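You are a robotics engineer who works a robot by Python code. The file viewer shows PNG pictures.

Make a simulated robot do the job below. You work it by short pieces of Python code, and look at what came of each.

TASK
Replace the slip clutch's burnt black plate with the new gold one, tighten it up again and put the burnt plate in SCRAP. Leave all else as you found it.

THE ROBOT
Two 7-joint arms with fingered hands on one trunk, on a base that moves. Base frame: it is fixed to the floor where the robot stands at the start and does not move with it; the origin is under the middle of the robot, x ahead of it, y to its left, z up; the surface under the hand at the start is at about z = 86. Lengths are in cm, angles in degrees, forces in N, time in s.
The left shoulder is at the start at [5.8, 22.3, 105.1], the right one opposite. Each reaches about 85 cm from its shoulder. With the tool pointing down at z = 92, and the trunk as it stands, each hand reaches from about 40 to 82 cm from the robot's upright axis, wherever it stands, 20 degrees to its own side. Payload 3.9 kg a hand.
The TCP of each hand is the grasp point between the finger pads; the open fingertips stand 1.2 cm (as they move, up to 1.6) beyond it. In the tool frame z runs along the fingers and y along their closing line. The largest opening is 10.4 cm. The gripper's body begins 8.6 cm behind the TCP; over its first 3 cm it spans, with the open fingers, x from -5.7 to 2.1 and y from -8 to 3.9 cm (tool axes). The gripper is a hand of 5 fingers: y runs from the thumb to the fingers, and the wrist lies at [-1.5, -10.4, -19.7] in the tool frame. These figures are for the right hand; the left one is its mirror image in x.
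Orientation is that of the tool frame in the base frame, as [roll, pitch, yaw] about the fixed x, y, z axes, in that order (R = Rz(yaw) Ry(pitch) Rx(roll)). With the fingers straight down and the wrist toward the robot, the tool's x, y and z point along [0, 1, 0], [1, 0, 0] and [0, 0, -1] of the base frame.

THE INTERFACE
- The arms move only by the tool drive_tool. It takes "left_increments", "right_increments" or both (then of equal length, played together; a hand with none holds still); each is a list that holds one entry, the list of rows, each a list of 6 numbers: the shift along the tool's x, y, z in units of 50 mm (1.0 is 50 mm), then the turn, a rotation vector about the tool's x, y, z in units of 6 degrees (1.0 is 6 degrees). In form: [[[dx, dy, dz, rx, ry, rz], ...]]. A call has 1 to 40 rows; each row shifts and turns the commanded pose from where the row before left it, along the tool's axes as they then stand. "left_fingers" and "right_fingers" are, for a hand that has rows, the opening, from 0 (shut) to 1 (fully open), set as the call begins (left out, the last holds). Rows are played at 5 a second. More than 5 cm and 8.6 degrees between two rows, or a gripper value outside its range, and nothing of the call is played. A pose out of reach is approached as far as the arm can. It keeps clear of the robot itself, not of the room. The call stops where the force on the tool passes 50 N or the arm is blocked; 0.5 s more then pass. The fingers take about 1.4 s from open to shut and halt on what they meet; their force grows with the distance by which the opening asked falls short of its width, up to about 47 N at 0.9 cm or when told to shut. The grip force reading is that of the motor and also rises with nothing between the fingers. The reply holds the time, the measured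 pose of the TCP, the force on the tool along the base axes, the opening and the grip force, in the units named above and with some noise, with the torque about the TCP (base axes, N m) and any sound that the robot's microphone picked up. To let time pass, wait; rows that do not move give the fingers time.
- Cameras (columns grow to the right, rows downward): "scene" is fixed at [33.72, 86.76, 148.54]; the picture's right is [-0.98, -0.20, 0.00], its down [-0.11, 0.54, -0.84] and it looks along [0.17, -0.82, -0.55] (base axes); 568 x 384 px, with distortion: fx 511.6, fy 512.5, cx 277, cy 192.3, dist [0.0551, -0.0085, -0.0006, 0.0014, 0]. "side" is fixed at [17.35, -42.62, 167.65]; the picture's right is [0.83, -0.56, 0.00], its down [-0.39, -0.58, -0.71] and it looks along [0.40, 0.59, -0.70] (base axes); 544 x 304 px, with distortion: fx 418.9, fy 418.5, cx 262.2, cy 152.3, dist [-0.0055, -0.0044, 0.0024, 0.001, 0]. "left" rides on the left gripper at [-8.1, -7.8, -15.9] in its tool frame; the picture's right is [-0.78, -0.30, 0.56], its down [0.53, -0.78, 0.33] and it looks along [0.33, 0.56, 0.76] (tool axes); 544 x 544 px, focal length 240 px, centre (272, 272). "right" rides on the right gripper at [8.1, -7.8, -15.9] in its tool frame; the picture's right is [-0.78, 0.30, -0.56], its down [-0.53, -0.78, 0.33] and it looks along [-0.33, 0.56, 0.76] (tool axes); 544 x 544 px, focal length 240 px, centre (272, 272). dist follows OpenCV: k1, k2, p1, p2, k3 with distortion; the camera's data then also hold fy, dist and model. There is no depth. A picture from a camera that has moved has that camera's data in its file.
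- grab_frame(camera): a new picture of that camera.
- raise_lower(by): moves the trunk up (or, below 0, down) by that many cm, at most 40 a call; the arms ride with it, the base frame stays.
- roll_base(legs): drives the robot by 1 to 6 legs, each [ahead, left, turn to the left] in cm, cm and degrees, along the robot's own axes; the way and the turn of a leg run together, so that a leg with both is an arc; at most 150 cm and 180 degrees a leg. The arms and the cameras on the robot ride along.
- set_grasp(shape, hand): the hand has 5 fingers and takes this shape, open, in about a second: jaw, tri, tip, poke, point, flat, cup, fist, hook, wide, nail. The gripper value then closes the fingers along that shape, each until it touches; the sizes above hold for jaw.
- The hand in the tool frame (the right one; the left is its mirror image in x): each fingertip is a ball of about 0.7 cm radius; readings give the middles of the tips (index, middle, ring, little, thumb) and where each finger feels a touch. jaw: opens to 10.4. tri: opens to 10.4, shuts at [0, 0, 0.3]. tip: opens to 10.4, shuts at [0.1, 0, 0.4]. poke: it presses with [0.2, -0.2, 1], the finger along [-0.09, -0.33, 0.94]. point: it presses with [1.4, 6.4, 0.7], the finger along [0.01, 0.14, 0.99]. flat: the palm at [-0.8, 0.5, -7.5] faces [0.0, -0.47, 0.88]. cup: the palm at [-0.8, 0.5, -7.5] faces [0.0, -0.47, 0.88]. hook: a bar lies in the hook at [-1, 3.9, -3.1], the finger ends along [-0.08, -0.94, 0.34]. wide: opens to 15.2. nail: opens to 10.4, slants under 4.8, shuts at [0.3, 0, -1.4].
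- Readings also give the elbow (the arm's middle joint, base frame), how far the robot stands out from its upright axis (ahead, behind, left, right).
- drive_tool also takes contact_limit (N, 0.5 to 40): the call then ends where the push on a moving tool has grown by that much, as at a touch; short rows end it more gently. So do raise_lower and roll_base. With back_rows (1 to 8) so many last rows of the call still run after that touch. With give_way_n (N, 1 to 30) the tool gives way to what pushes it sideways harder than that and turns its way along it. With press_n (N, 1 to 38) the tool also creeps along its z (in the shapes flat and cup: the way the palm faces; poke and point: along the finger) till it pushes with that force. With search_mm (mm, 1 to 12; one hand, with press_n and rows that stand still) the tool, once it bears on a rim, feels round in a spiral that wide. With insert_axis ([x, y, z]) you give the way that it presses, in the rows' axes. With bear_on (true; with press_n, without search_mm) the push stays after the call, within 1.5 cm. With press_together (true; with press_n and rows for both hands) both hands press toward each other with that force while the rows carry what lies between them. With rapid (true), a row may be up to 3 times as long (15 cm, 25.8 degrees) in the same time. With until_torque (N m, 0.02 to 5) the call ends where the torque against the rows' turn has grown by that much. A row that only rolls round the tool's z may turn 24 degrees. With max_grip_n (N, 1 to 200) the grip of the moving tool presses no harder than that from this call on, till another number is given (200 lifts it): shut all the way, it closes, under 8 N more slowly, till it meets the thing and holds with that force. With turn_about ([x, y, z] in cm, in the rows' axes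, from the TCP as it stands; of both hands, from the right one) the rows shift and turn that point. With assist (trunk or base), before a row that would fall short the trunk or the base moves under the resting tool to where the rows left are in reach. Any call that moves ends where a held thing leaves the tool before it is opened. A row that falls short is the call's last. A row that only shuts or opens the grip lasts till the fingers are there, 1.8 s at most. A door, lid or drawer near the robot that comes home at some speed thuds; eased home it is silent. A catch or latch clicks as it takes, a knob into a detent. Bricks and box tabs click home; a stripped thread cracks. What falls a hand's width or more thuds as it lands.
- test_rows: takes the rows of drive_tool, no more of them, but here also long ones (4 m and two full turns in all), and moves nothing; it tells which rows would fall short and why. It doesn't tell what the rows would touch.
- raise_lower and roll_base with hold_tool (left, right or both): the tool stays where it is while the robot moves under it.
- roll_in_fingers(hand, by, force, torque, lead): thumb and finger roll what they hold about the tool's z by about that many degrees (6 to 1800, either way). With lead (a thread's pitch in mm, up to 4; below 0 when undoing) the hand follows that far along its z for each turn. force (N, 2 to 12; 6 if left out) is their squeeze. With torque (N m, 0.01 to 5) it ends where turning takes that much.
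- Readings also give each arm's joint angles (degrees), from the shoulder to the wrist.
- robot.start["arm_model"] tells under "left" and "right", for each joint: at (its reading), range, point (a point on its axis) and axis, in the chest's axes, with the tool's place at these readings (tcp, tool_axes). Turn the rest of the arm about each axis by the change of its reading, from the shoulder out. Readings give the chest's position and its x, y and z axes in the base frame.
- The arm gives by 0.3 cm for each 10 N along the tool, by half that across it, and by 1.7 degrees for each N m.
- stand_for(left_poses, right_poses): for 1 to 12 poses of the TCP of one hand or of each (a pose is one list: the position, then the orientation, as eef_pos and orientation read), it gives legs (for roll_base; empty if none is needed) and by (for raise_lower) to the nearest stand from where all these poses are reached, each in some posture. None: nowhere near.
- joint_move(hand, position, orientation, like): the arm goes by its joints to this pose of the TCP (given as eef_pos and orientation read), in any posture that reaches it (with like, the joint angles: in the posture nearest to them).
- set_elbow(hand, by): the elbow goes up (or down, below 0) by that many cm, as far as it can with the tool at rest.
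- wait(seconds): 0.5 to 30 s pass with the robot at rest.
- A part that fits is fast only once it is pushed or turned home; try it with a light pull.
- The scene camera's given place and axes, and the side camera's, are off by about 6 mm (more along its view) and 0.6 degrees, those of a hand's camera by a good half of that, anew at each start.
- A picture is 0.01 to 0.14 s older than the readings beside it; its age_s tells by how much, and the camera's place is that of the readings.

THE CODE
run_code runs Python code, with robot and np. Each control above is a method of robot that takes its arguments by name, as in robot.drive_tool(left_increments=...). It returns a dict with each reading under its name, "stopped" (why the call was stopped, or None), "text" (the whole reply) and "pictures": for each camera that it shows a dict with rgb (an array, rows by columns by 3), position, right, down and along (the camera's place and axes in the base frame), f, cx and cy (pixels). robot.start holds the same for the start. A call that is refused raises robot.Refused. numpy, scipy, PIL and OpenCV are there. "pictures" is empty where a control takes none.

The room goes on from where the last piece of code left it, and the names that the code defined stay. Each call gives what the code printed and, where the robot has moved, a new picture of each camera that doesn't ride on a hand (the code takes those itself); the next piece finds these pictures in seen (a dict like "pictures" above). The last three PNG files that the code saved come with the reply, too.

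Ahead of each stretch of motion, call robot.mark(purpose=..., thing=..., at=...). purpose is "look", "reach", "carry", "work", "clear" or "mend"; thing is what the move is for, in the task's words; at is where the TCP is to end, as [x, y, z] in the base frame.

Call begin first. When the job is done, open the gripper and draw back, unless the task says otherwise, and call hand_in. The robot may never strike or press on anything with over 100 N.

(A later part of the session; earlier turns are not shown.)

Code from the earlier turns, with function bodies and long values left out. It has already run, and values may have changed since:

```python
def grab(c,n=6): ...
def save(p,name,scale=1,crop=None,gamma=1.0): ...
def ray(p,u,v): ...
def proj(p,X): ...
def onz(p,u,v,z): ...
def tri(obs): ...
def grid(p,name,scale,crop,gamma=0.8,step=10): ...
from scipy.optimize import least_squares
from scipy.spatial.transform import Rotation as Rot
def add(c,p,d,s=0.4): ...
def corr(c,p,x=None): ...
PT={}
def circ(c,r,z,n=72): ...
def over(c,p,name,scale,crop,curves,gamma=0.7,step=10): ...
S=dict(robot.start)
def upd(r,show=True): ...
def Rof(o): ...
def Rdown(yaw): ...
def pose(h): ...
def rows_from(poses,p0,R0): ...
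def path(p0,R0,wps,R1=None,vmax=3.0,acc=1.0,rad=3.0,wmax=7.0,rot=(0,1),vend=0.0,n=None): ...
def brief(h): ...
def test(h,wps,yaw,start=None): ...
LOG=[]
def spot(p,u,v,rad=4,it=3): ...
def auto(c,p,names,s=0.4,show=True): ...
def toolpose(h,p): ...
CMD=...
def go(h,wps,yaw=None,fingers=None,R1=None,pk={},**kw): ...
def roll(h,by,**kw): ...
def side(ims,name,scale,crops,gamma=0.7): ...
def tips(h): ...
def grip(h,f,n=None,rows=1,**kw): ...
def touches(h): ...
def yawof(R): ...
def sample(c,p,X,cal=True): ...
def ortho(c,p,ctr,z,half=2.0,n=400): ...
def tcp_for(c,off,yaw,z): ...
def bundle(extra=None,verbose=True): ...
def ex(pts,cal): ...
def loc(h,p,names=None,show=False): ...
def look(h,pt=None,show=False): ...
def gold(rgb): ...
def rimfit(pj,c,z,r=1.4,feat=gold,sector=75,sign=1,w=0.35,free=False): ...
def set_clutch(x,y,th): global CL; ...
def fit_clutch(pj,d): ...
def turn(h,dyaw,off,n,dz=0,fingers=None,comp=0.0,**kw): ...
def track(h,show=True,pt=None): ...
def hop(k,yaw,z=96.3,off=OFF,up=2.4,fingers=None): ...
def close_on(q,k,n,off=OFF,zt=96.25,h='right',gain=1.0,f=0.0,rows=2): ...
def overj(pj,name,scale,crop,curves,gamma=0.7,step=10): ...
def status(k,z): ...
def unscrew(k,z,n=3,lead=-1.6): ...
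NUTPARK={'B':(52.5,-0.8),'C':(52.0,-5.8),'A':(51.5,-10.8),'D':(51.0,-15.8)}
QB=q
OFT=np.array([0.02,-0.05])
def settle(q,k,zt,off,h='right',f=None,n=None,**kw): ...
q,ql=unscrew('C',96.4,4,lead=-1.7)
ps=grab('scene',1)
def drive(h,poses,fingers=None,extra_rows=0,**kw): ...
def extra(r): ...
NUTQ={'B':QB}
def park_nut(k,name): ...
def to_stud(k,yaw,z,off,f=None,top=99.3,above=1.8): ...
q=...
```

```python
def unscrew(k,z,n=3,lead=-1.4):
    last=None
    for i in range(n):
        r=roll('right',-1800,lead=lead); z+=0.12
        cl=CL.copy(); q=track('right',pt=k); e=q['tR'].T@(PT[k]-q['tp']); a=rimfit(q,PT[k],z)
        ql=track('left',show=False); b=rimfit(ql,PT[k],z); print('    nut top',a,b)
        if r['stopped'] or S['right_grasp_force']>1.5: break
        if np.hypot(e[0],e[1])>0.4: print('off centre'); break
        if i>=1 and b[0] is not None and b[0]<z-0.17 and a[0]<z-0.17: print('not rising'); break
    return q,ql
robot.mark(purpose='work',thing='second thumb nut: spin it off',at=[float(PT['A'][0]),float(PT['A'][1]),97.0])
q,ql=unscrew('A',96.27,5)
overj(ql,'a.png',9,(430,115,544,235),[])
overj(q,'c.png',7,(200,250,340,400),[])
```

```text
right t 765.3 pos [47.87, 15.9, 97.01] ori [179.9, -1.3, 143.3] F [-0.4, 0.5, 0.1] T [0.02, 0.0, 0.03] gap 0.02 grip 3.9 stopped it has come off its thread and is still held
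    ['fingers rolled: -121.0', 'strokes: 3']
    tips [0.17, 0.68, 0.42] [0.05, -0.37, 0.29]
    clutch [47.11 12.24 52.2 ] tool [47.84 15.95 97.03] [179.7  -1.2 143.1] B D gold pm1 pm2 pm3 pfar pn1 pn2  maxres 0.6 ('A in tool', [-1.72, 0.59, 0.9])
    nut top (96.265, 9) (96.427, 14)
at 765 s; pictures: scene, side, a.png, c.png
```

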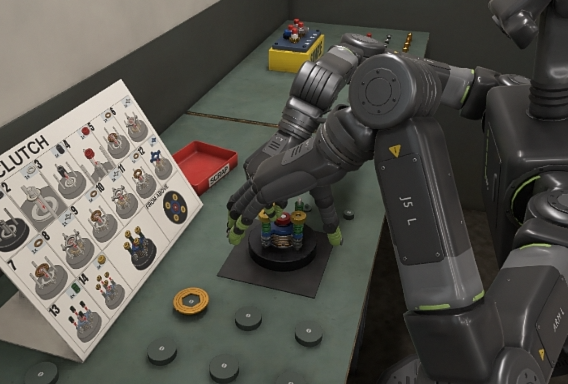

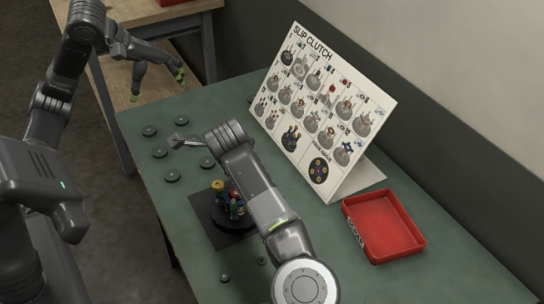

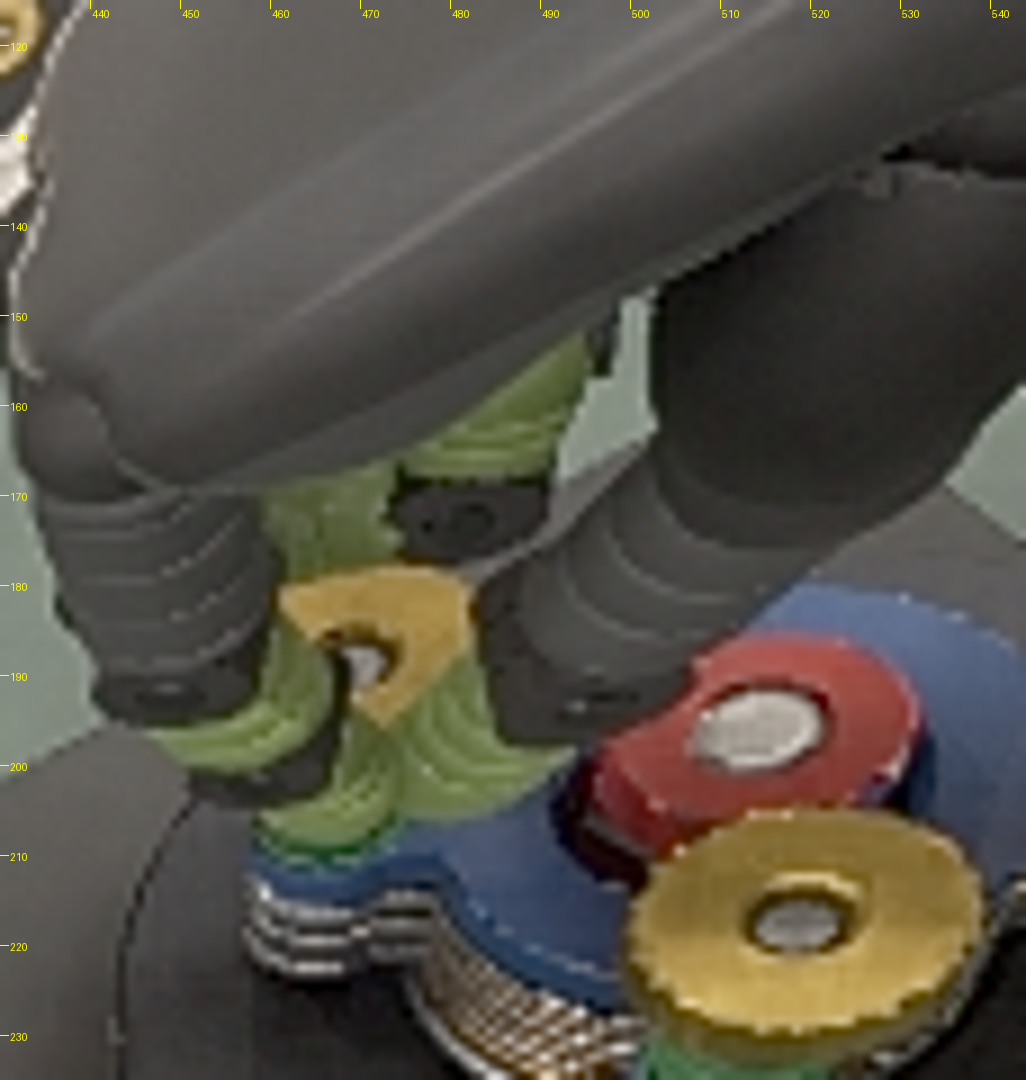

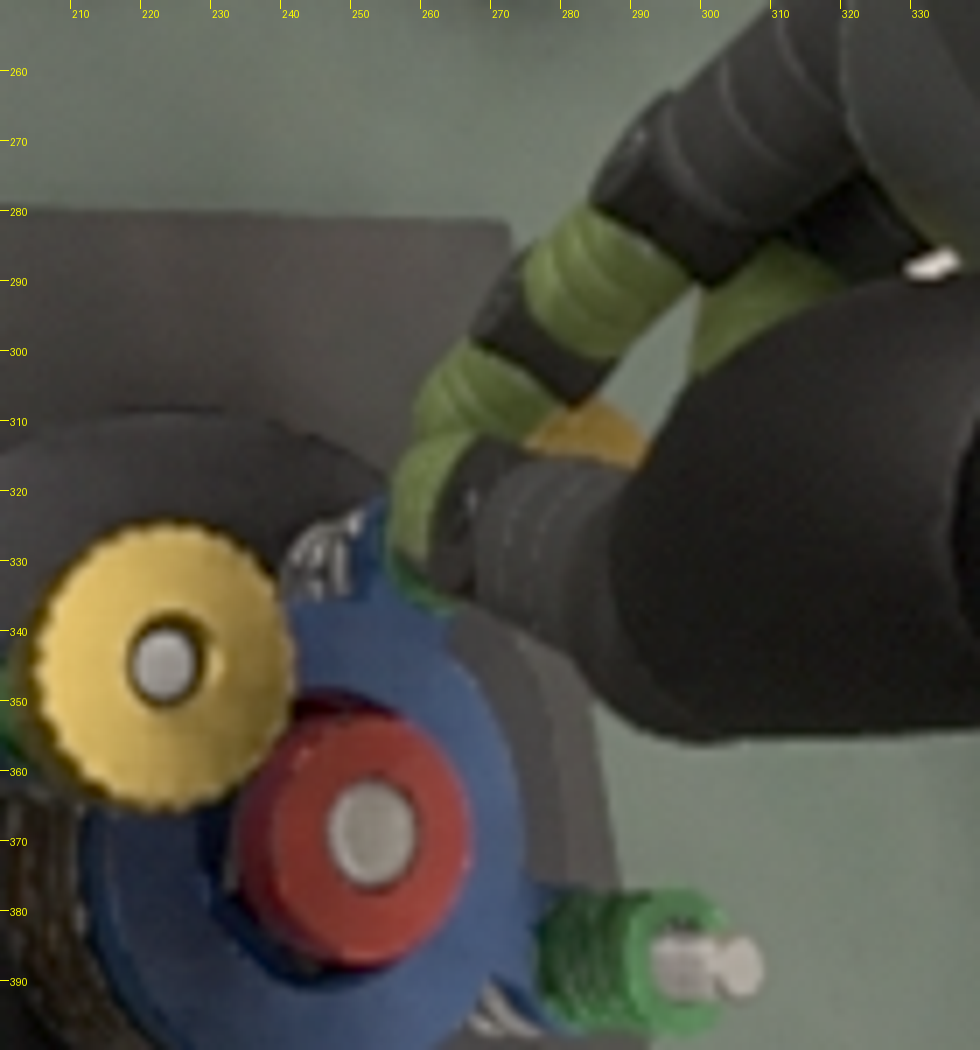

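```python
set_clutch(47.17,12.24,52.0)
CMD['right']=pose('right'); p0=CMD['right'][0]
robot.mark(purpose='mend',thing='second thumb nut: grip it with three fingers and loosen it further',at=[float(PT['A'][0]),float(PT['A'][1]),96.1])
OF3=np.array([0.0,-0.03])
t=tcp_for(PT['A'],OF3,80,98.3)
r=go('right',[[p0[0],p0[1],98.3],t],80,fingers=0.2,pk=dict(vmax=1,acc=0.4,rad=1,rot=(0.05,1),wmax=8))
r=upd(robot.set_grasp(shape='tri',hand='right')); brief('right')
r=grip('right',0.38,rows=1)
q=track('right',pt='A')
r=settle(q,'A',96.1,OF3)
q=track('right',pt='A')
overj(q,'c.png',5,(150,240,370,450),[(circ(PT[k],1.4,96.28),'red') for k in 'AD'])
```

```text
right t 767.8 pos [49.82, 15.44, 98.13] ori [180.0, -0.2, 79.8] F [-0.1, 0.7, 0.0] T [-0.01, 0.01, 0.04] gap 1.94 grip 0.0 stopped None
    err [ 0.16  0.05 -0.17]
right t 768.7 pos [49.82, 15.45, 98.14] ori [179.9, -0.2, 79.9] F [0.4, -0.2, -0.6] T [0.03, -0.01, 0.04] gap 9.89 grip 0.0 stopped None
right t 770.7 pos [49.82, 15.44, 98.14] ori [179.9, -0.2, 79.9] F [-0.3, -0.1, -0.1] T [-0.03, 0.0, -0.02] gap 3.91 grip 0.1 stopped None
    err [ 0.16  0.05 -0.16]
    tips [0.88, 2.71, 0.41] [0.0, -2.83, 0.3] touch [] ['right_mean force: [-0.13, 0.19, -0.18]']
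    clutch [47.18 12.23 51.65] tool [49.64 15.45 98.17] [ 1.798e+02 -1.000e-01  7.980e+01] A C D gold  maxres 0.4 ('A in tool', [-0.08, 0.03, 2.07])
right t 771.9 pos [49.75, 15.12, 96.22] ori [179.9, -0.2, 79.9] F [-0.8, -0.2, 0.2] T [-0.01, 0.0, 0.0] gap 3.92 grip 0.0 stopped None
    err [ 0.04 -0.18 -0.01]
    clutch [47.22 12.29 51.95] tool [49.75 15.33 96.14] [ 1.798e+02 -1.000e-01  7.990e+01] C D gold  maxres 0.3 ('A in tool', [0.1, -0.09, 0.04])
at 772 s; pictures: scene, side, c.png
```

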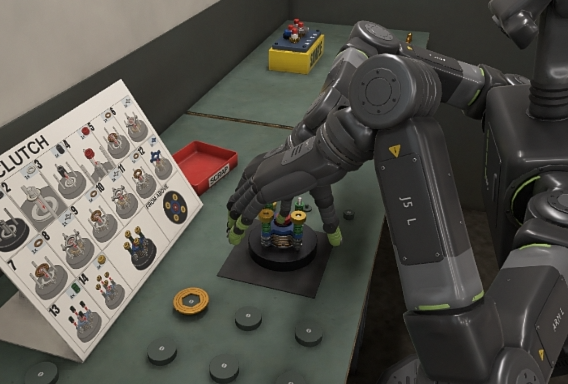

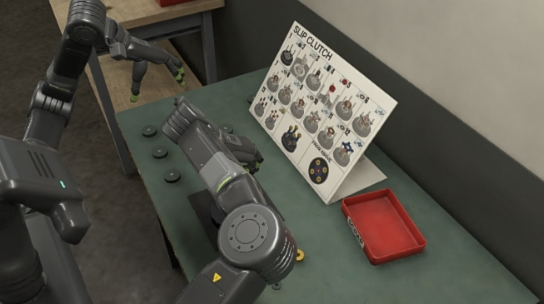

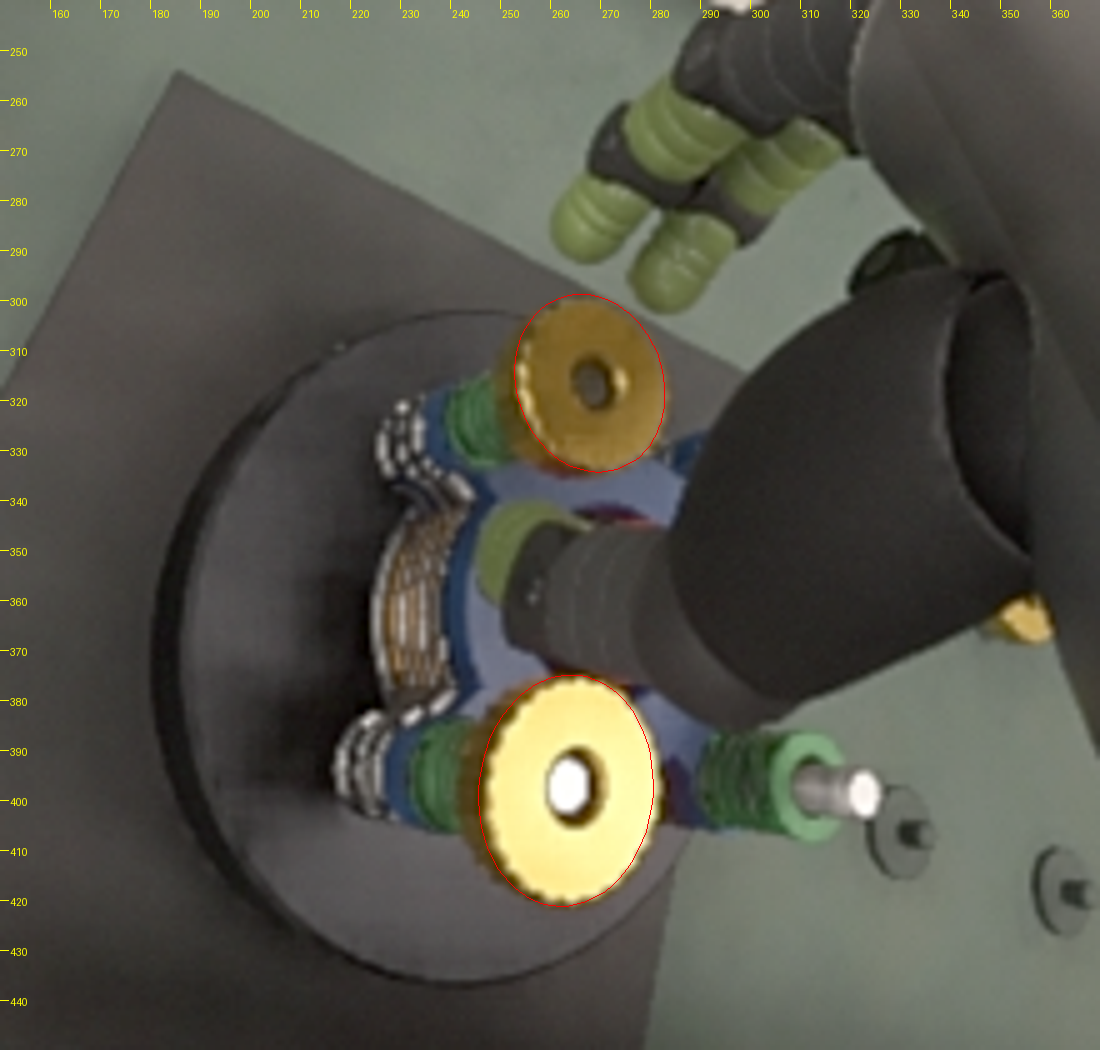

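```python
r=grip('right',0.09,32,rows=4)
r=turn('right',36,(0.05,-0.05),7,comp=-0.1,until_torque=0.6)
q=track('right',pt='A'); print(S['right_fingertips'][1])
```

```text
right t 773.9 pos [49.82, 15.28, 96.19] ori [179.9, -0.1, 80.0] F [-1.9, 0.0, -0.1] T [0.03, -0.02, -0.01] gap 1.44 grip 28.9 stopped None
    err [ 0.11 -0.02 -0.04]
    tips [1.0, 1.42, 0.4] [-0.07, -1.81, 0.36] touch ['right_touch: [[0.87, 1.09, 0.37], [-0.89, 1.15, 0.34], -, -, [-0.11, -1.41, 0.28]]'] ['right_mean force: [-1.12, -0.42, 0.09]']
right t 775.8 pos [49.8, 15.13, 96.07] ori [179.6, 0.2, 115.1] F [0.0, -4.2, 0.1] T [0.03, 0.0, -0.38] gap 1.54 grip 29.9 stopped None
    err [ 0.02 -0.12 -0.16]
    tips [0.61, 1.66, 0.5] [0.85, -1.8, 0.27] touch ['right_touch: [[0.54, 1.23, 0.42], [-0.61, 0.85, 0.23], -, -, [0.6, -1.39, 0.32]]'] []
    clutch [47.23 12.25 51.67] tool [49.88 15.09 96.08] [179.6   0.3 114.9] C D O gold pm1 pm2 pm3 pfar  maxres 0.7 ('A in tool', [0.33, -0.03, -0.02])
[-1.12, 1.14, 0.25]
at 776 s; pictures: scene, side
```

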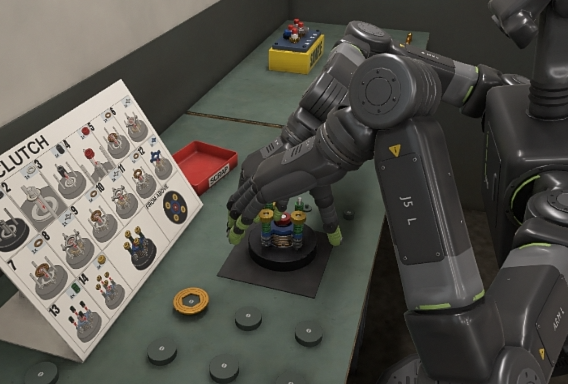

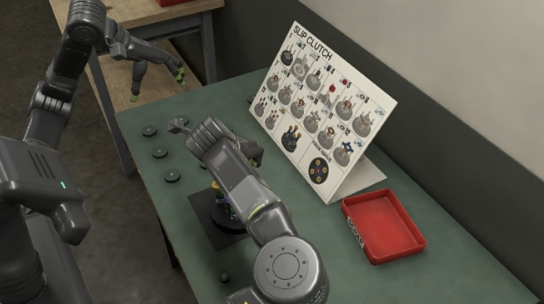

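```python
r=turn('right',14,(0.1,-0.05),4,comp=0.0,until_torque=0.3)
q=track('right',pt='A'); print(S['right_fingertips'][1])
```

```text
right t 777.2 pos [50.09, 15.62, 96.49] ori [179.2, -0.1, 130.2] F [10.7, 10.5, 1.1] T [0.0, -0.02, 0.07] gap 0.88 grip 10.9 stopped None
    err [0.3  0.35 0.26]
    tips [0.92, 1.06, 0.29] [-0.98, 0.97, -0.85] touch ['right_touch: [[0.75, 0.71, 0.27], -, -, -, [-0.94, 0.65, -0.02]]'] []
    clutch [47.24 12.27 52.2 ] tool [50.09 15.72 96.15] [179.1  -0.  130.2] D O gold pm1 pm2 pm3 pfar pn1  maxres 0.8 ('A in tool', [0.04, -0.49, 0.04])
[-1.0, 1.18, 0.36]
at 777 s; pictures: scene, side
```

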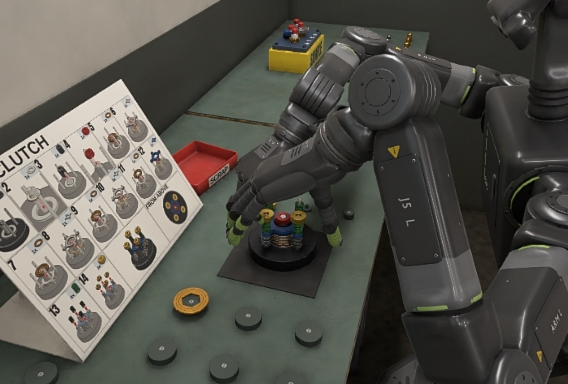

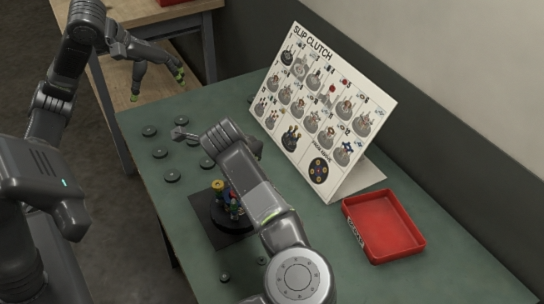

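```python
r=grip('right',0.38,rows=1)
r=go('right',[tcp_for(PT['A'],(0.0,-0.03),80,95.95)],80,pk=dict(wmax=8))
q=track('right',pt='A')
r=close_on(q,'A',34,zt=95.8,off=(0.0,-0.03),f=0.08,rows=4); print(S['right_fingertips'][1])
q=track('right',pt='A')
ql=track('left',show=False); overj(ql,'a.png',9,(430,135,544,245),[])
ps=grab('scene',1); save(ps,'b.png',14,(245,185,315,250),0.7)
```

```text
right t 779.2 pos [50.1, 15.61, 96.26] ori [179.2, -0.1, 130.2] F [0.0, 0.5, -0.4] T [0.01, -0.01, 0.01] gap 4.09 grip 0.0 stopped None
    err [0.31 0.34 0.03]
    tips [0.88, 2.64, 0.35] [0.01, -2.88, 0.32] touch [] ['right_mean force: [5.81, 1.53, 2.95]']
right t 781.5 pos [49.95, 15.38, 96.0] ori [-179.9, 0.0, 79.8] F [-0.2, 0.7, -0.1] T [-0.03, 0.05, 0.02] gap 4.08 grip 0.0 stopped None
    err [ 0.23 -0.05  0.05]
    clutch [47.25 12.28 52.12] tool [49.84 15.4  95.87] [180.    0.   79.9] C D gold sp  maxres 0.1 ('A in tool', [0.02, -0.14, -0.23])
right t 783.0 pos [49.6, 15.29, 95.2] ori [-179.7, 0.3, 80.0] F [-2.0, -1.0, -10.3] T [-0.07, -0.01, -0.01] gap 1.44 grip 33.3 stopped None
    err [-0.01 -0.18 -0.68]
    tips [0.82, 1.28, 0.28] [0.17, -1.47, 0.19] touch ['right_touch: [[0.63, 1.3, -0.33], [-0.44, 1.0, 0.09], -, -, [0.11, -1.22, -0.32]]'] ['right_mean force: [-0.86, 0.21, -2.77]']
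[-0.69, 1.23, 0.25]
    clutch [47.25 12.34 52.01] tool [49.58 15.46 95.14] [-179.8    0.4   79.9] C D gold sp  maxres 0.3 ('A in tool', [0.06, 0.12, -0.96])
at 783 s; pictures: scene, side, a.png, b.png
```

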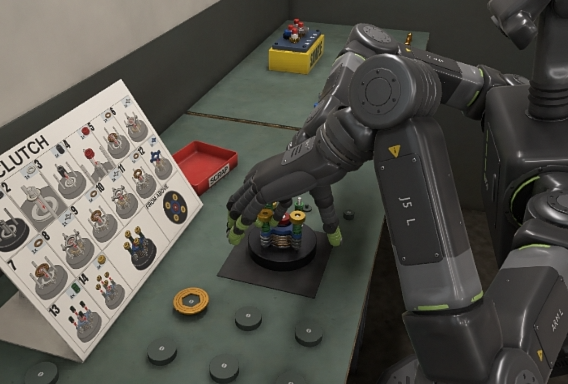

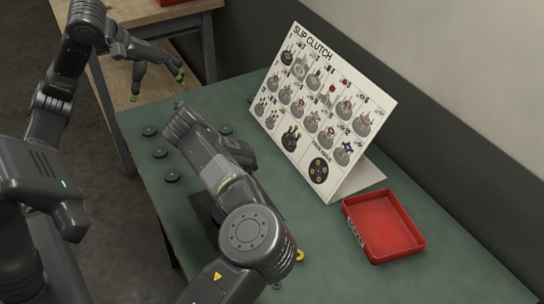

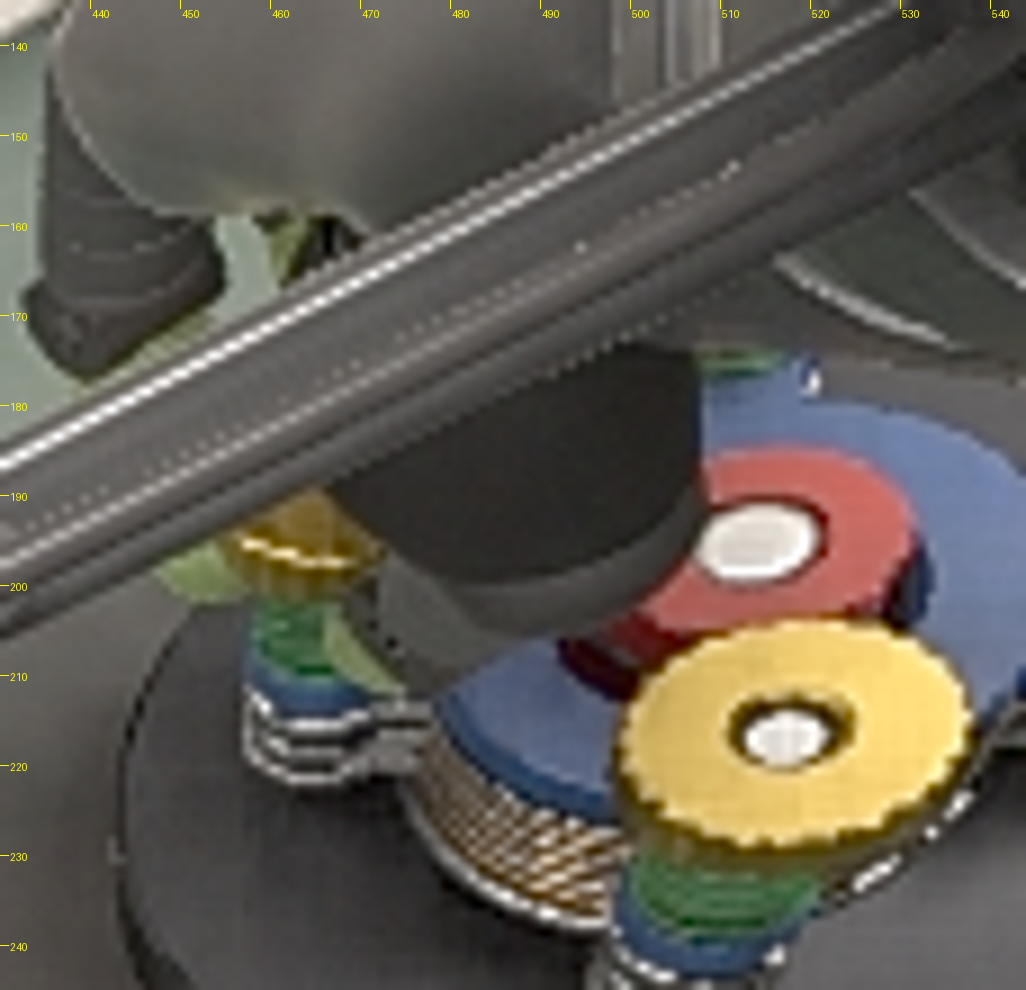

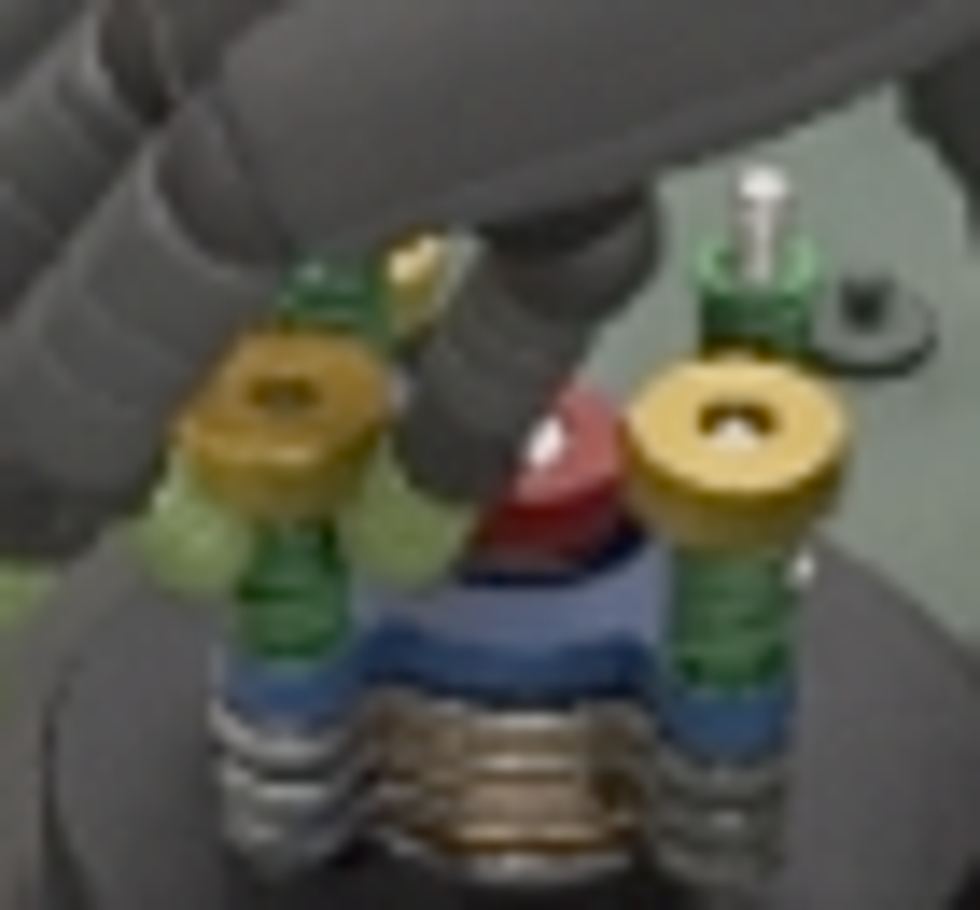

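```python
r=grip('right',0.37,rows=1)
def Rtilt(yaw,a): return Rdown(yaw)@Rot.from_euler('x',a,degrees=True).as_matrix()
p0,R0=CMD['right']
q=track('right',pt='A')
r=go('right',[[PT['A'][0]-0.05,PT['A'][1],96.4]],R1=Rtilt(84,-4.5),pk=dict(n=4))
q=track('right',pt='A')
print(q['tp']+q['tR']@np.array(S['right_fingertips'][4]),q['tp']+q['tR']@np.array(S['right_fingertips'][0]),PT['A'])
```

```text
right t 786.5 pos [49.65, 15.08, 94.69] ori [-179.8, 1.0, 79.8] F [2.6, 1.4, 0.2] T [0.0, 0.09, -0.04] gap 3.76 grip 0.0 stopped None
    err [ 0.04 -0.39 -1.19]
    tips [0.87, 2.64, 0.37] [0.02, -2.61, 0.32] touch ['right_touch: [-, -, -, -, [-0.43, -4.26, -1.62]]'] ['right_mean force: [-0.03, -0.24, -0.8]']
    clutch [47.33 12.32 51.06] tool [49.56 15.17 94.67] [-179.8    1.    79.7] C D gold  maxres 0.1 ('A in tool', [0.28, 0.23, -1.44])
right t 787.6 pos [49.88, 15.42, 96.17] ori [175.3, 0.0, 83.9] F [-0.8, 0.1, -1.4] T [-0.01, 0.04, 0.02] gap 3.95 grip 0.1 stopped None
    err [ 0.08 -0.01 -0.23]
    clutch [47.34 12.26 51.09] tool [49.76 15.42 96.2 ] [1.754e+02 1.000e-01 8.400e+01] C D gold  maxres 0.3 ('A in tool', [-0.05, 0.09, 0.11])
[47.06494601 15.72850775 95.67142321] [52.50182272 16.00827278 96.04599382] [49.85583855 15.36771354 96.1       ]
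at 788 s; pictures: scene, side
```

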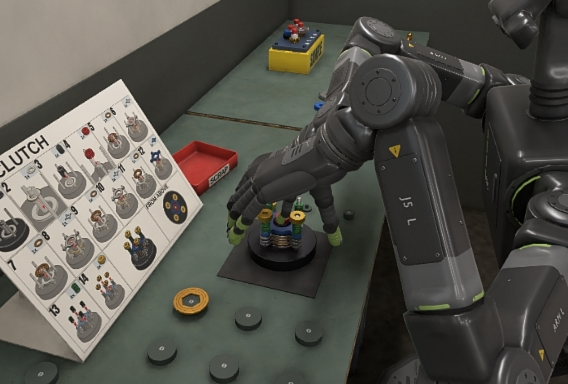

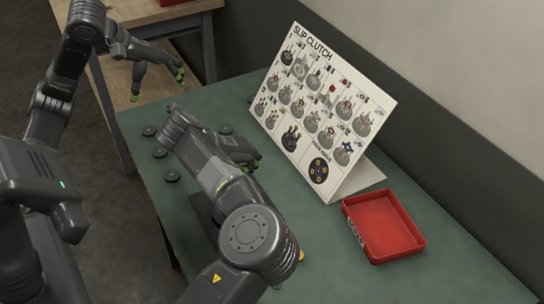

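```python
p0,R0=CMD['right']
r=drive('right',[(p0+R0@np.array([-0.05,0.08,0]),R0)],0.075,extra_rows=4,max_grip_n=36); tips('right')
if abs(S['right_force'][2])<4:
    r=turn('right',32,(0.05,0.0),7,comp=-0.08,until_torque=0.6)
    q=track('right',pt='A'); print(S['right_fingertips'][1])
```

```text
right t 789.5 pos [49.72, 15.42, 96.26] ori [175.5, 0.2, 84.2] F [-3.1, 0.0, 0.3] T [-0.03, 0.04, 0.01] gap 1.73 grip 35.6 stopped None
    err [-0.15  0.05 -0.15]
    tips [0.73, 1.66, 0.5] [0.11, -1.73, 0.36] touch ['right_touch: [[0.5, 1.37, 0.33], [-0.58, 1.28, 0.32], -, -, [-0.06, -1.32, 0.22]]'] ['right_mean force: [-2.76, 0.44, -0.12]']
right t 791.5 pos [49.84, 15.25, 96.32] ori [175.4, -0.1, 116.1] F [-5.7, -1.8, -0.9] T [-0.03, 0.12, -0.05] gap 1.66 grip 36.5 stopped None
    err [-0.09 -0.05 -0.09]
    tips [0.73, 1.66, 0.5] [-0.04, -1.87, 0.28] touch ['right_touch: [[0.45, 1.32, 0.37], [-0.63, 1.29, 0.28], -, -, [0.01, -1.32, 0.32]]'] []
    clutch [47.25 12.21 50.28] tool [49.76 15.32 96.11] [175.3  -0.2 116.1] D O gold pm1 pm2 pm3 pfar  maxres 0.7 ('A in tool', [-0.06, 0.02, 0.01])
[-0.83, 1.64, 0.34]
at 792 s; pictures: scene, side
```

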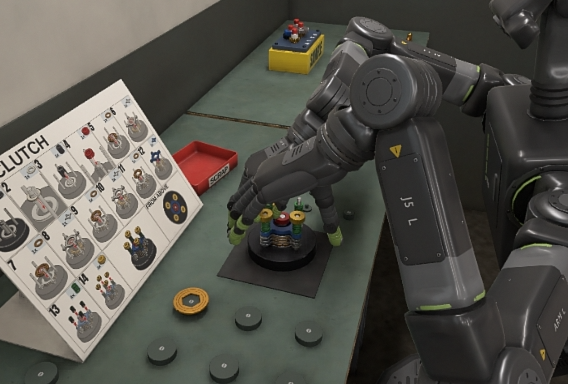

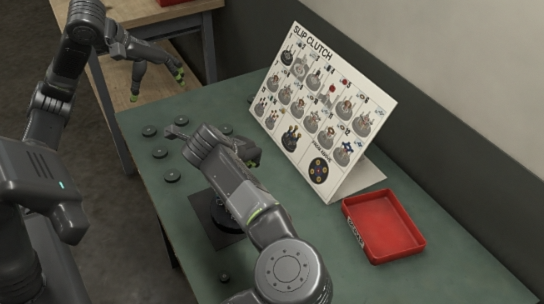

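```python
r=turn('right',34,(0.0,0.0),5,comp=0.0,until_torque=0.5,fingers=0.16,max_grip_n=14)
r=grip('right',0.38,rows=1)
set_clutch(47.25,12.25,51.2)
ql=track('left')
robot.mark(purpose='reach',thing='third thumb nut',at=[float(PT['D'][0]),float(PT['D'][1]),96.2])
p0,R0=CMD['right']; t=np.array([PT['D'][0],PT['D'][1],98.4])
r=go('right',[[p0[0],p0[1],99.0],t],R1=Rtilt(84,-4.5),pk=dict(vmax=1.5,acc=0.5,rad=1.5,rot=(0.1,1),wmax=8))
q=track('right',pt='D')
def settle(q,k,zt,off,h='right',f=None,n=None,**kw):
    X=(PT[k] if isinstance(k,str) else np.array(k,float)); p0,R0=CMD[h]
    o=q['tR']@np.array([off[0],off[1],0.0])
    d=np.array([X[0]-o[0]-q['tp'][0],X[1]-o[1]-q['tp'][1],zt-q['tp'][2]])
    return go(h,[p0+d],fingers=f,pk=dict(vmax=0.8,acc=0.4,n=n),**kw)
r=settle(q,'D',96.2,(0.0,0.0))
q=track('right',pt='D')
overj(q,'c.png',5,(150,240,370,450),[(circ(PT[k],1.4,96.28),'red') for k in 'AD'])
```

```text
right t 793.8 pos [50.04, 15.17, 96.27] ori [175.6, 0.2, 149.8] F [-2.7, -3.3, -0.5] T [-0.03, 0.02, -0.04] gap 1.88 grip 12.9 stopped None
    err [ 0.11 -0.13 -0.14]
    tips [0.98, 1.78, 0.43] [0.19, -1.78, 0.27] touch ['right_touch: [[0.57, 1.47, 0.28], [-0.69, 1.16, 0.34], -, -, [0.27, -1.28, 0.38]]'] []
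right t 795.4 pos [50.12, 15.3, 96.3] ori [175.3, 0.2, 149.9] F [0.3, 0.4, 0.5] T [0.01, -0.02, 0.03] gap 3.96 grip 0.0 stopped None
    err [ 0.19 -0.   -0.11]
    tips [0.94, 2.75, 0.34] [0.02, -2.81, 0.4] touch [] ['right_mean force: [-0.56, -0.81, -0.09]']
    clutch [47.3  12.24 51.02] tool [ 42.1   36.86 110.13] [-1.799e+02 -1.000e-01  9.000e+01] D gold pm1 pm2 pm3 pfar pn1 pn2  maxres 0.2 
right t 798.2 pos [44.3, 14.78, 98.35] ori [175.2, -0.2, 84.0] F [0.3, 0.0, -0.4] T [-0.02, -0.01, -0.01] gap 3.96 grip 0.1 stopped None
    err [ 0.11  0.02 -0.05]
    clutch [47.29 12.15 50.77] tool [44.17 14.83 98.3 ] [175.1  -0.2  83.9] D O gold pm1 pfar sp  maxres 0.2 ('D in tool', [-0.15, -0.14, 2.19])
right t 799.5 pos [44.2, 14.8, 96.33] ori [175.2, -0.2, 84.1] F [0.6, 0.5, 0.2] T [0.03, -0.02, -0.01] gap 3.96 grip 0.0 stopped None
    err [-0.02  0.19  0.03]
    clutch [47.09 12.19 53.24] tool [44.04 14.78 96.24] [175.   -0.2  84.1] B O gold pm1 pfar sp  maxres 1.0 ('D in tool', [-0.22, -0.14, 0.13])
at 800 s; pictures: scene, side, c.png
```

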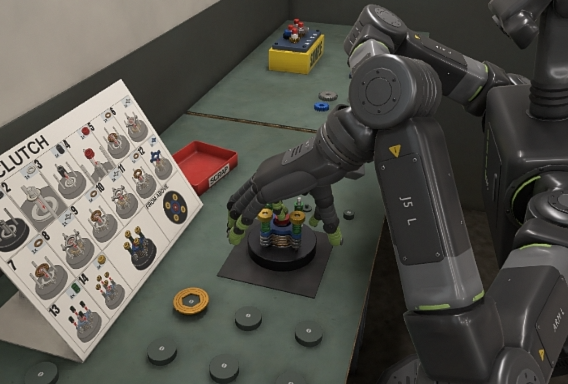

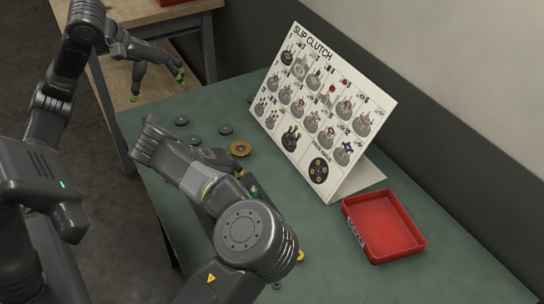

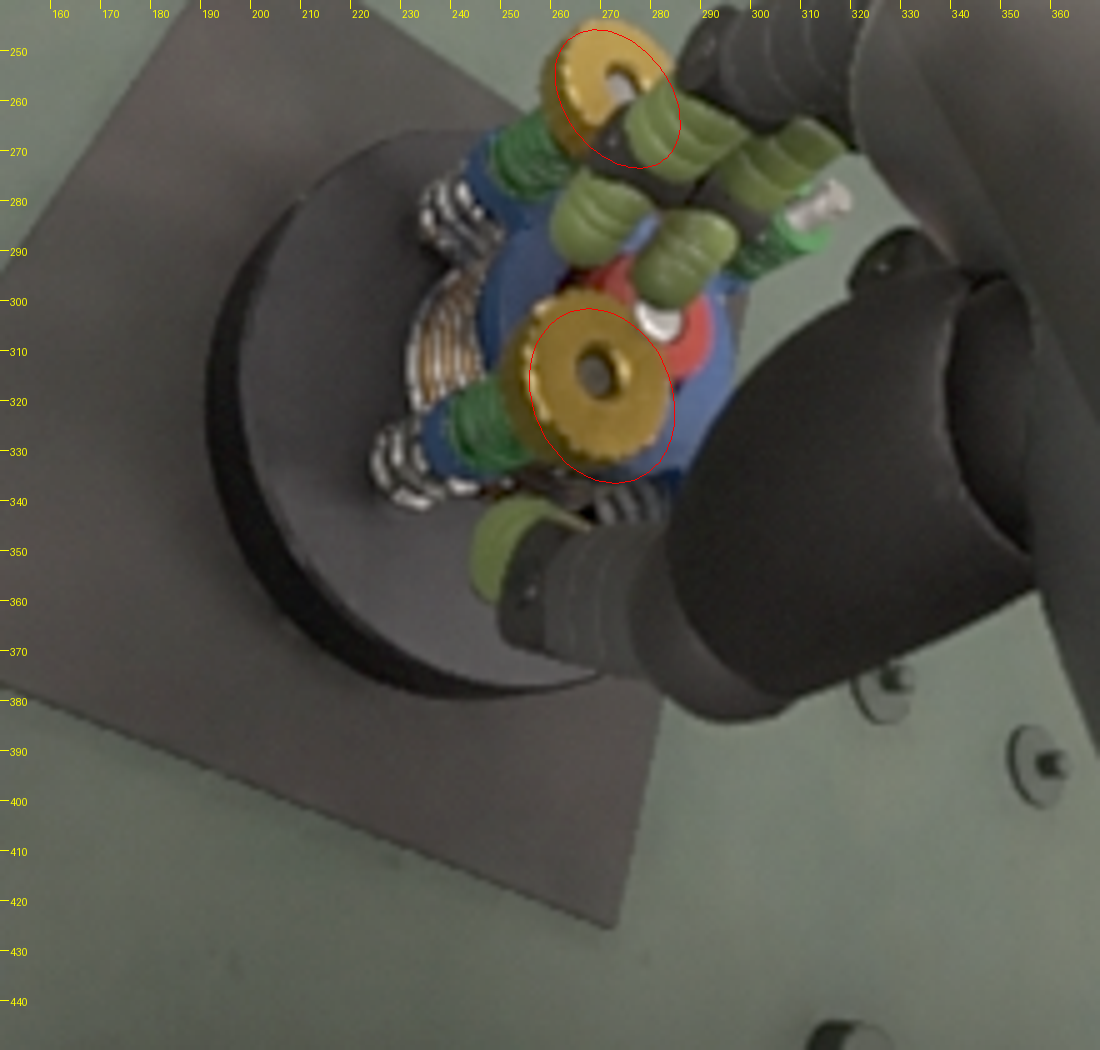

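```python
set_clutch(47.29,12.22,51.0)
r=grip('right',0.075,36,rows=4)
robot.mark(purpose='work',thing='third thumb nut: turn it loose',at=[float(PT['D'][0]),float(PT['D'][1]),96.2])
if abs(S['right_force'][2])<4:
    r=turn('right',32,(0.03,0.0),7,comp=-0.08,until_torque=0.6); print(S['right_fingertips'][1])
```

```text
right t 801.5 pos [44.15, 14.92, 96.13] ori [175.4, -0.2, 84.0] F [-1.9, 3.7, -1.0] T [0.05, 0.03, 0.18] gap 1.64 grip 35.8 stopped None
    err [-0.07  0.31 -0.17]
    tips [0.6, 1.74, 0.36] [-0.13, -1.68, 0.27] touch ['right_touch: [[0.45, 1.36, 0.39], [-0.99, 1.27, 0.26], -, -, [-0.13, -1.2, 0.27]]'] ['right_mean force: [-1.06, 0.86, 0.37]']
right t 803.4 pos [43.92, 14.68, 96.22] ori [175.5, 0.0, 115.9] F [-12.2, 1.9, -1.7] T [0.05, -0.04, 0.04] gap 1.42 grip 33.7 stopped None
    err [-0.35  0.14 -0.08]
    tips [1.04, 1.47, 0.38] [0.81, -1.04, 0.1] touch ['right_touch: [[0.8, 1.33, 0.42], [-1.2, 1.21, 0.35], -, -, [0.56, -0.87, 0.15]]'] []
[-1.45, 1.41, 0.26]
at 803 s; pictures: scene, side
```

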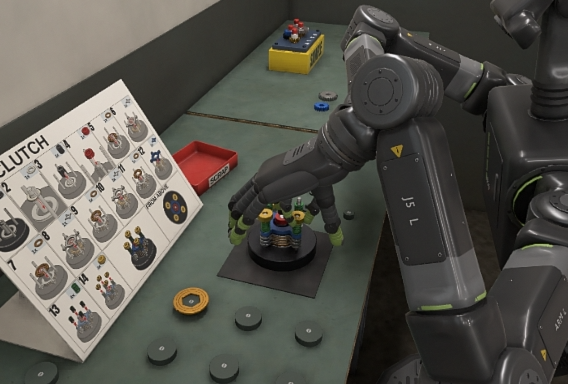

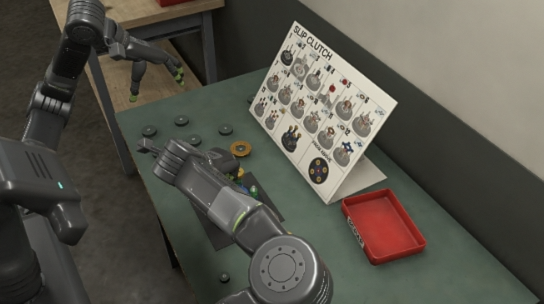

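```python
r=grip('right',0.38,rows=1)
def nutpx(q,guess=(269,316)):
    """middle of the gold top near the pinch, as a world point at the nut's height"""
    return None
ql=track('left')
r=go('right',[[PT['D'][0],PT['D'][1],96.3]],R1=Rtilt(88,-4.5),pk=dict(wmax=8))
cl=CL.copy(); q=look('right'); set_clutch(*cl)
def fit_circle(pj,c0,z,r=1.4,feat=gold,sign=1,w=0.45,sector=120,free_r=False,show=False):
    """x,y of a round top of known height from the far and side parts of its outline"""
    c=np.array(c0[:2],float)
    for it in range(4):
        v=c-pj['position'][:2]; a0=np.arctan2(v[1],v[0]); t=a0+np.radians(np.linspace(-sector,sector,41))
        rr=np.linspace(r-w,r+w,31)
        X=np.stack([c[0]+np.outer(np.cos(t),rr),c[1]+np.outer(np.sin(t),rr),np.full((len(t),len(rr)),z)],-1)
        F=sign*feat(sample(None,pj,X,False)); lo,hi=F[:,-5:].mean(1),F[:,:5].mean(1)
        E=rr[0]+np.clip((F-lo[:,None])/(hi-lo+1e-9)[:,None],0,1).mean(1)*(rr[-1]-rr[0]); W=hi-lo
        m=W>0.55*np.percentile(W,80)
        f=lambda x: (E[m]-r-(x[2] if free_r else 0)-x[0]*np.cos(t[m])-x[1]*np.sin(t[m]))
        s=least_squares(f,np.zeros(3),loss='soft_l1',f_scale=0.03); c=c+s.x[:2]
    if show: print('   circle',np.round(c,2),'n',m.sum(),'rms',np.round(np.median(np.abs(s.fun)),3),'dr',np.round(s.x[2],2))
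    return np.array([c[0],c[1],z])
X=fit_circle(q,PT['D'],96.27,sector=85,show=True); print(PT['D'],'in tool',np.round(q['tR'].T@(X-[0,0,.4]-q['tp']),2))
overj(q,'c.png',6,(190,240,350,400),[(circ(X,1.4,96.27),'red')])
```

```text
right t 806.2 pos [43.78, 14.6, 96.09] ori [175.6, 0.0, 115.9] F [-0.3, -0.3, 0.5] T [-0.01, -0.02, 0.0] gap 3.97 grip 0.0 stopped None
    err [-0.49  0.06 -0.21]
    tips [0.83, 2.68, 0.49] [-0.08, -2.8, 0.38] touch [] ['right_mean force: [-0.72, 1.49, -0.01]']
    clutch [47.34 12.2  51.  ] tool [ 42.11  36.86 110.11] [-179.9   -0.    90. ] O gold pm1 pm2 pm3 pfar pn1 pn2  maxres 0.2 
right t 807.9 pos [44.26, 14.74, 96.24] ori [175.4, -0.1, 88.0] F [0.5, 0.4, 0.2] T [-0.01, 0.0, 0.0] gap 3.92 grip 0.0 stopped None
    err [ 0.03  0.03 -0.06]
    seen tool [44.24 14.87 96.11] [1.754e+02 1.000e-01 8.800e+01] marks 4 
   circle [44.51 14.7 ] n 22 rms 0.037 dr 0.0
[44.23234785 14.71336127 96.1       ] in tool [-0.16  0.26  0.26]
at 808 s; pictures: scene, side, c.png
```

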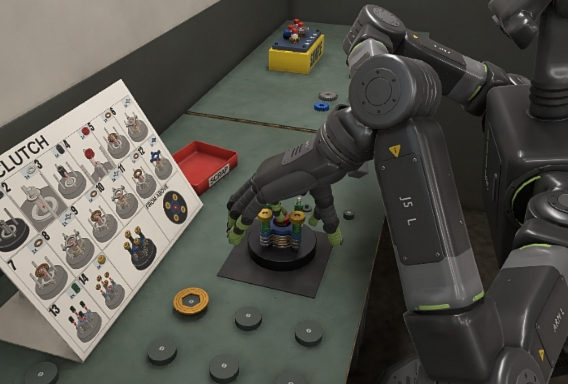

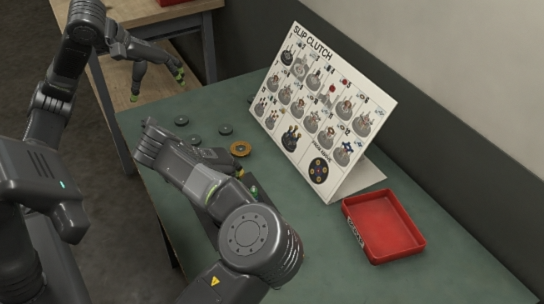

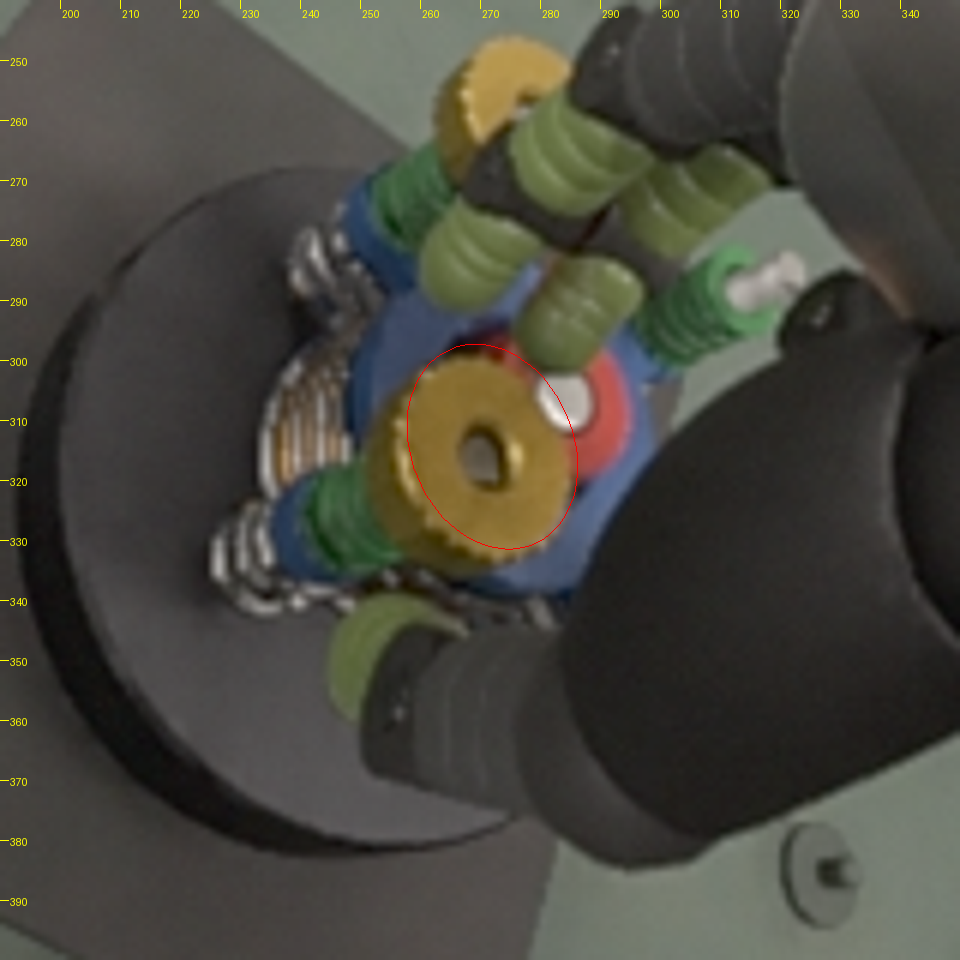

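```python
def gold(rgb): return (np.minimum(rgb[...,0],1.25*rgb[...,1])-rgb[...,2]-1.5*np.maximum(0,rgb[...,1]-rgb[...,0]))/(rgb.sum(-1)/3+15)
X=fit_circle(q,PT['D'],96.27,feat=gold,sector=85,show=True); print('in tool',np.round(q['tR'].T@(X-[0,0,.4]-q['tp']),2))
p0,R0=CMD['right']
r=drive('right',[(p0+R0@np.array([-0.1,0.0,0]),R0)],0.155,extra_rows=4,max_grip_n=16); tips('right')
r=turn('right',32,(0.0,0.0),6,comp=-0.05,until_torque=0.5); print(S['right_fingertips'][1])
```

```text
circle [44.48 14.68] n 22 rms 0.022 dr 0.0
in tool [-0.18  0.23  0.26]
right t 809.3 pos [44.24, 14.73, 96.28] ori [175.4, 0.0, 88.0] F [-0.5, -0.3, 0.0] T [0.03, 0.02, -0.04] gap 2.2 grip 15.2 stopped None
    err [ 0.01  0.12 -0.02]
    tips [0.86, 1.62, 0.37] [0.03, -2.01, 0.41] touch ['right_touch: [[0.68, 1.16, 0.37], [-0.51, 1.27, 0.3], -, -, [0.0, -1.39, 0.32]]'] ['right_mean force: [-0.94, -0.01, 0.14]']
right t 811.0 pos [44.36, 14.64, 96.21] ori [175.3, -0.2, 119.5] F [-2.6, -1.2, -0.5] T [0.01, 0.0, -0.17] gap 2.05 grip 15.8 stopped None
    err [ 0.11  0.07 -0.09]
    tips [0.91, 1.66, 0.39] [0.12, -1.87, 0.26] touch ['right_touch: [[0.71, 1.31, 0.3], [-0.68, 1.17, 0.26], -, -, [0.1, -1.31, 0.33]]'] []
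[-0.92, 1.49, 0.25]
at 811 s; pictures: scene, side
```

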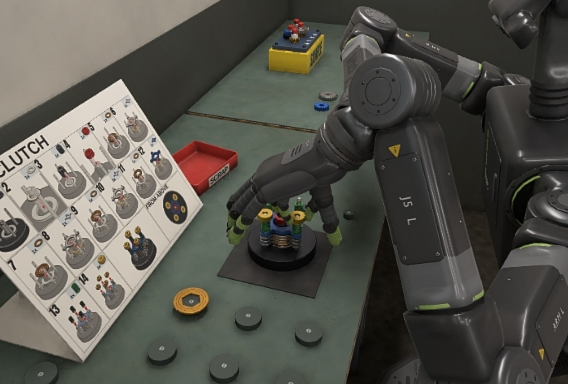

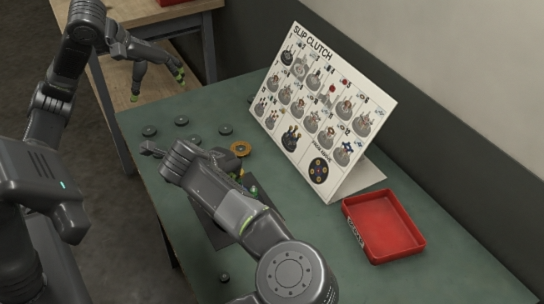

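```python
r=grip('right',0.09,30,rows=2)
r=turn('right',20,(0.0,0.0),5,comp=-0.08,until_torque=0.5); print(S['right_fingertips'][1])
```

```text
right t 811.7 pos [44.33, 14.64, 96.21] ori [175.3, -0.2, 119.4] F [-1.4, -3.5, 0.7] T [-0.02, 0.08, -0.24] gap 1.72 grip 29.9 stopped None
    err [ 0.08  0.07 -0.09]
    tips [1.0, 1.56, 0.32] [0.12, -1.87, 0.26] touch ['right_touch: [[0.85, 1.17, 0.31], [-0.67, 1.22, 0.25], -, -, [0.12, -1.27, 0.3]]'] ['right_mean force: [-1.2, -2.22, -0.21]']
right t 813.2 pos [44.45, 14.52, 96.26] ori [175.1, 0.1, 139.5] F [-2.1, -3.0, 0.0] T [-0.07, 0.05, -0.31] gap 1.61 grip 29.9 stopped None
    err [ 0.13  0.   -0.04]
    tips [1.1, 1.64, 0.44] [0.52, -1.71, 0.28] touch ['right_touch: [[0.76, 1.23, 0.34], [-0.67, 1.08, 0.51], -, -, [0.35, -1.3, 0.28]]'] []
[-0.91, 1.4, 0.33]
at 813 s; pictures: scene, side
```

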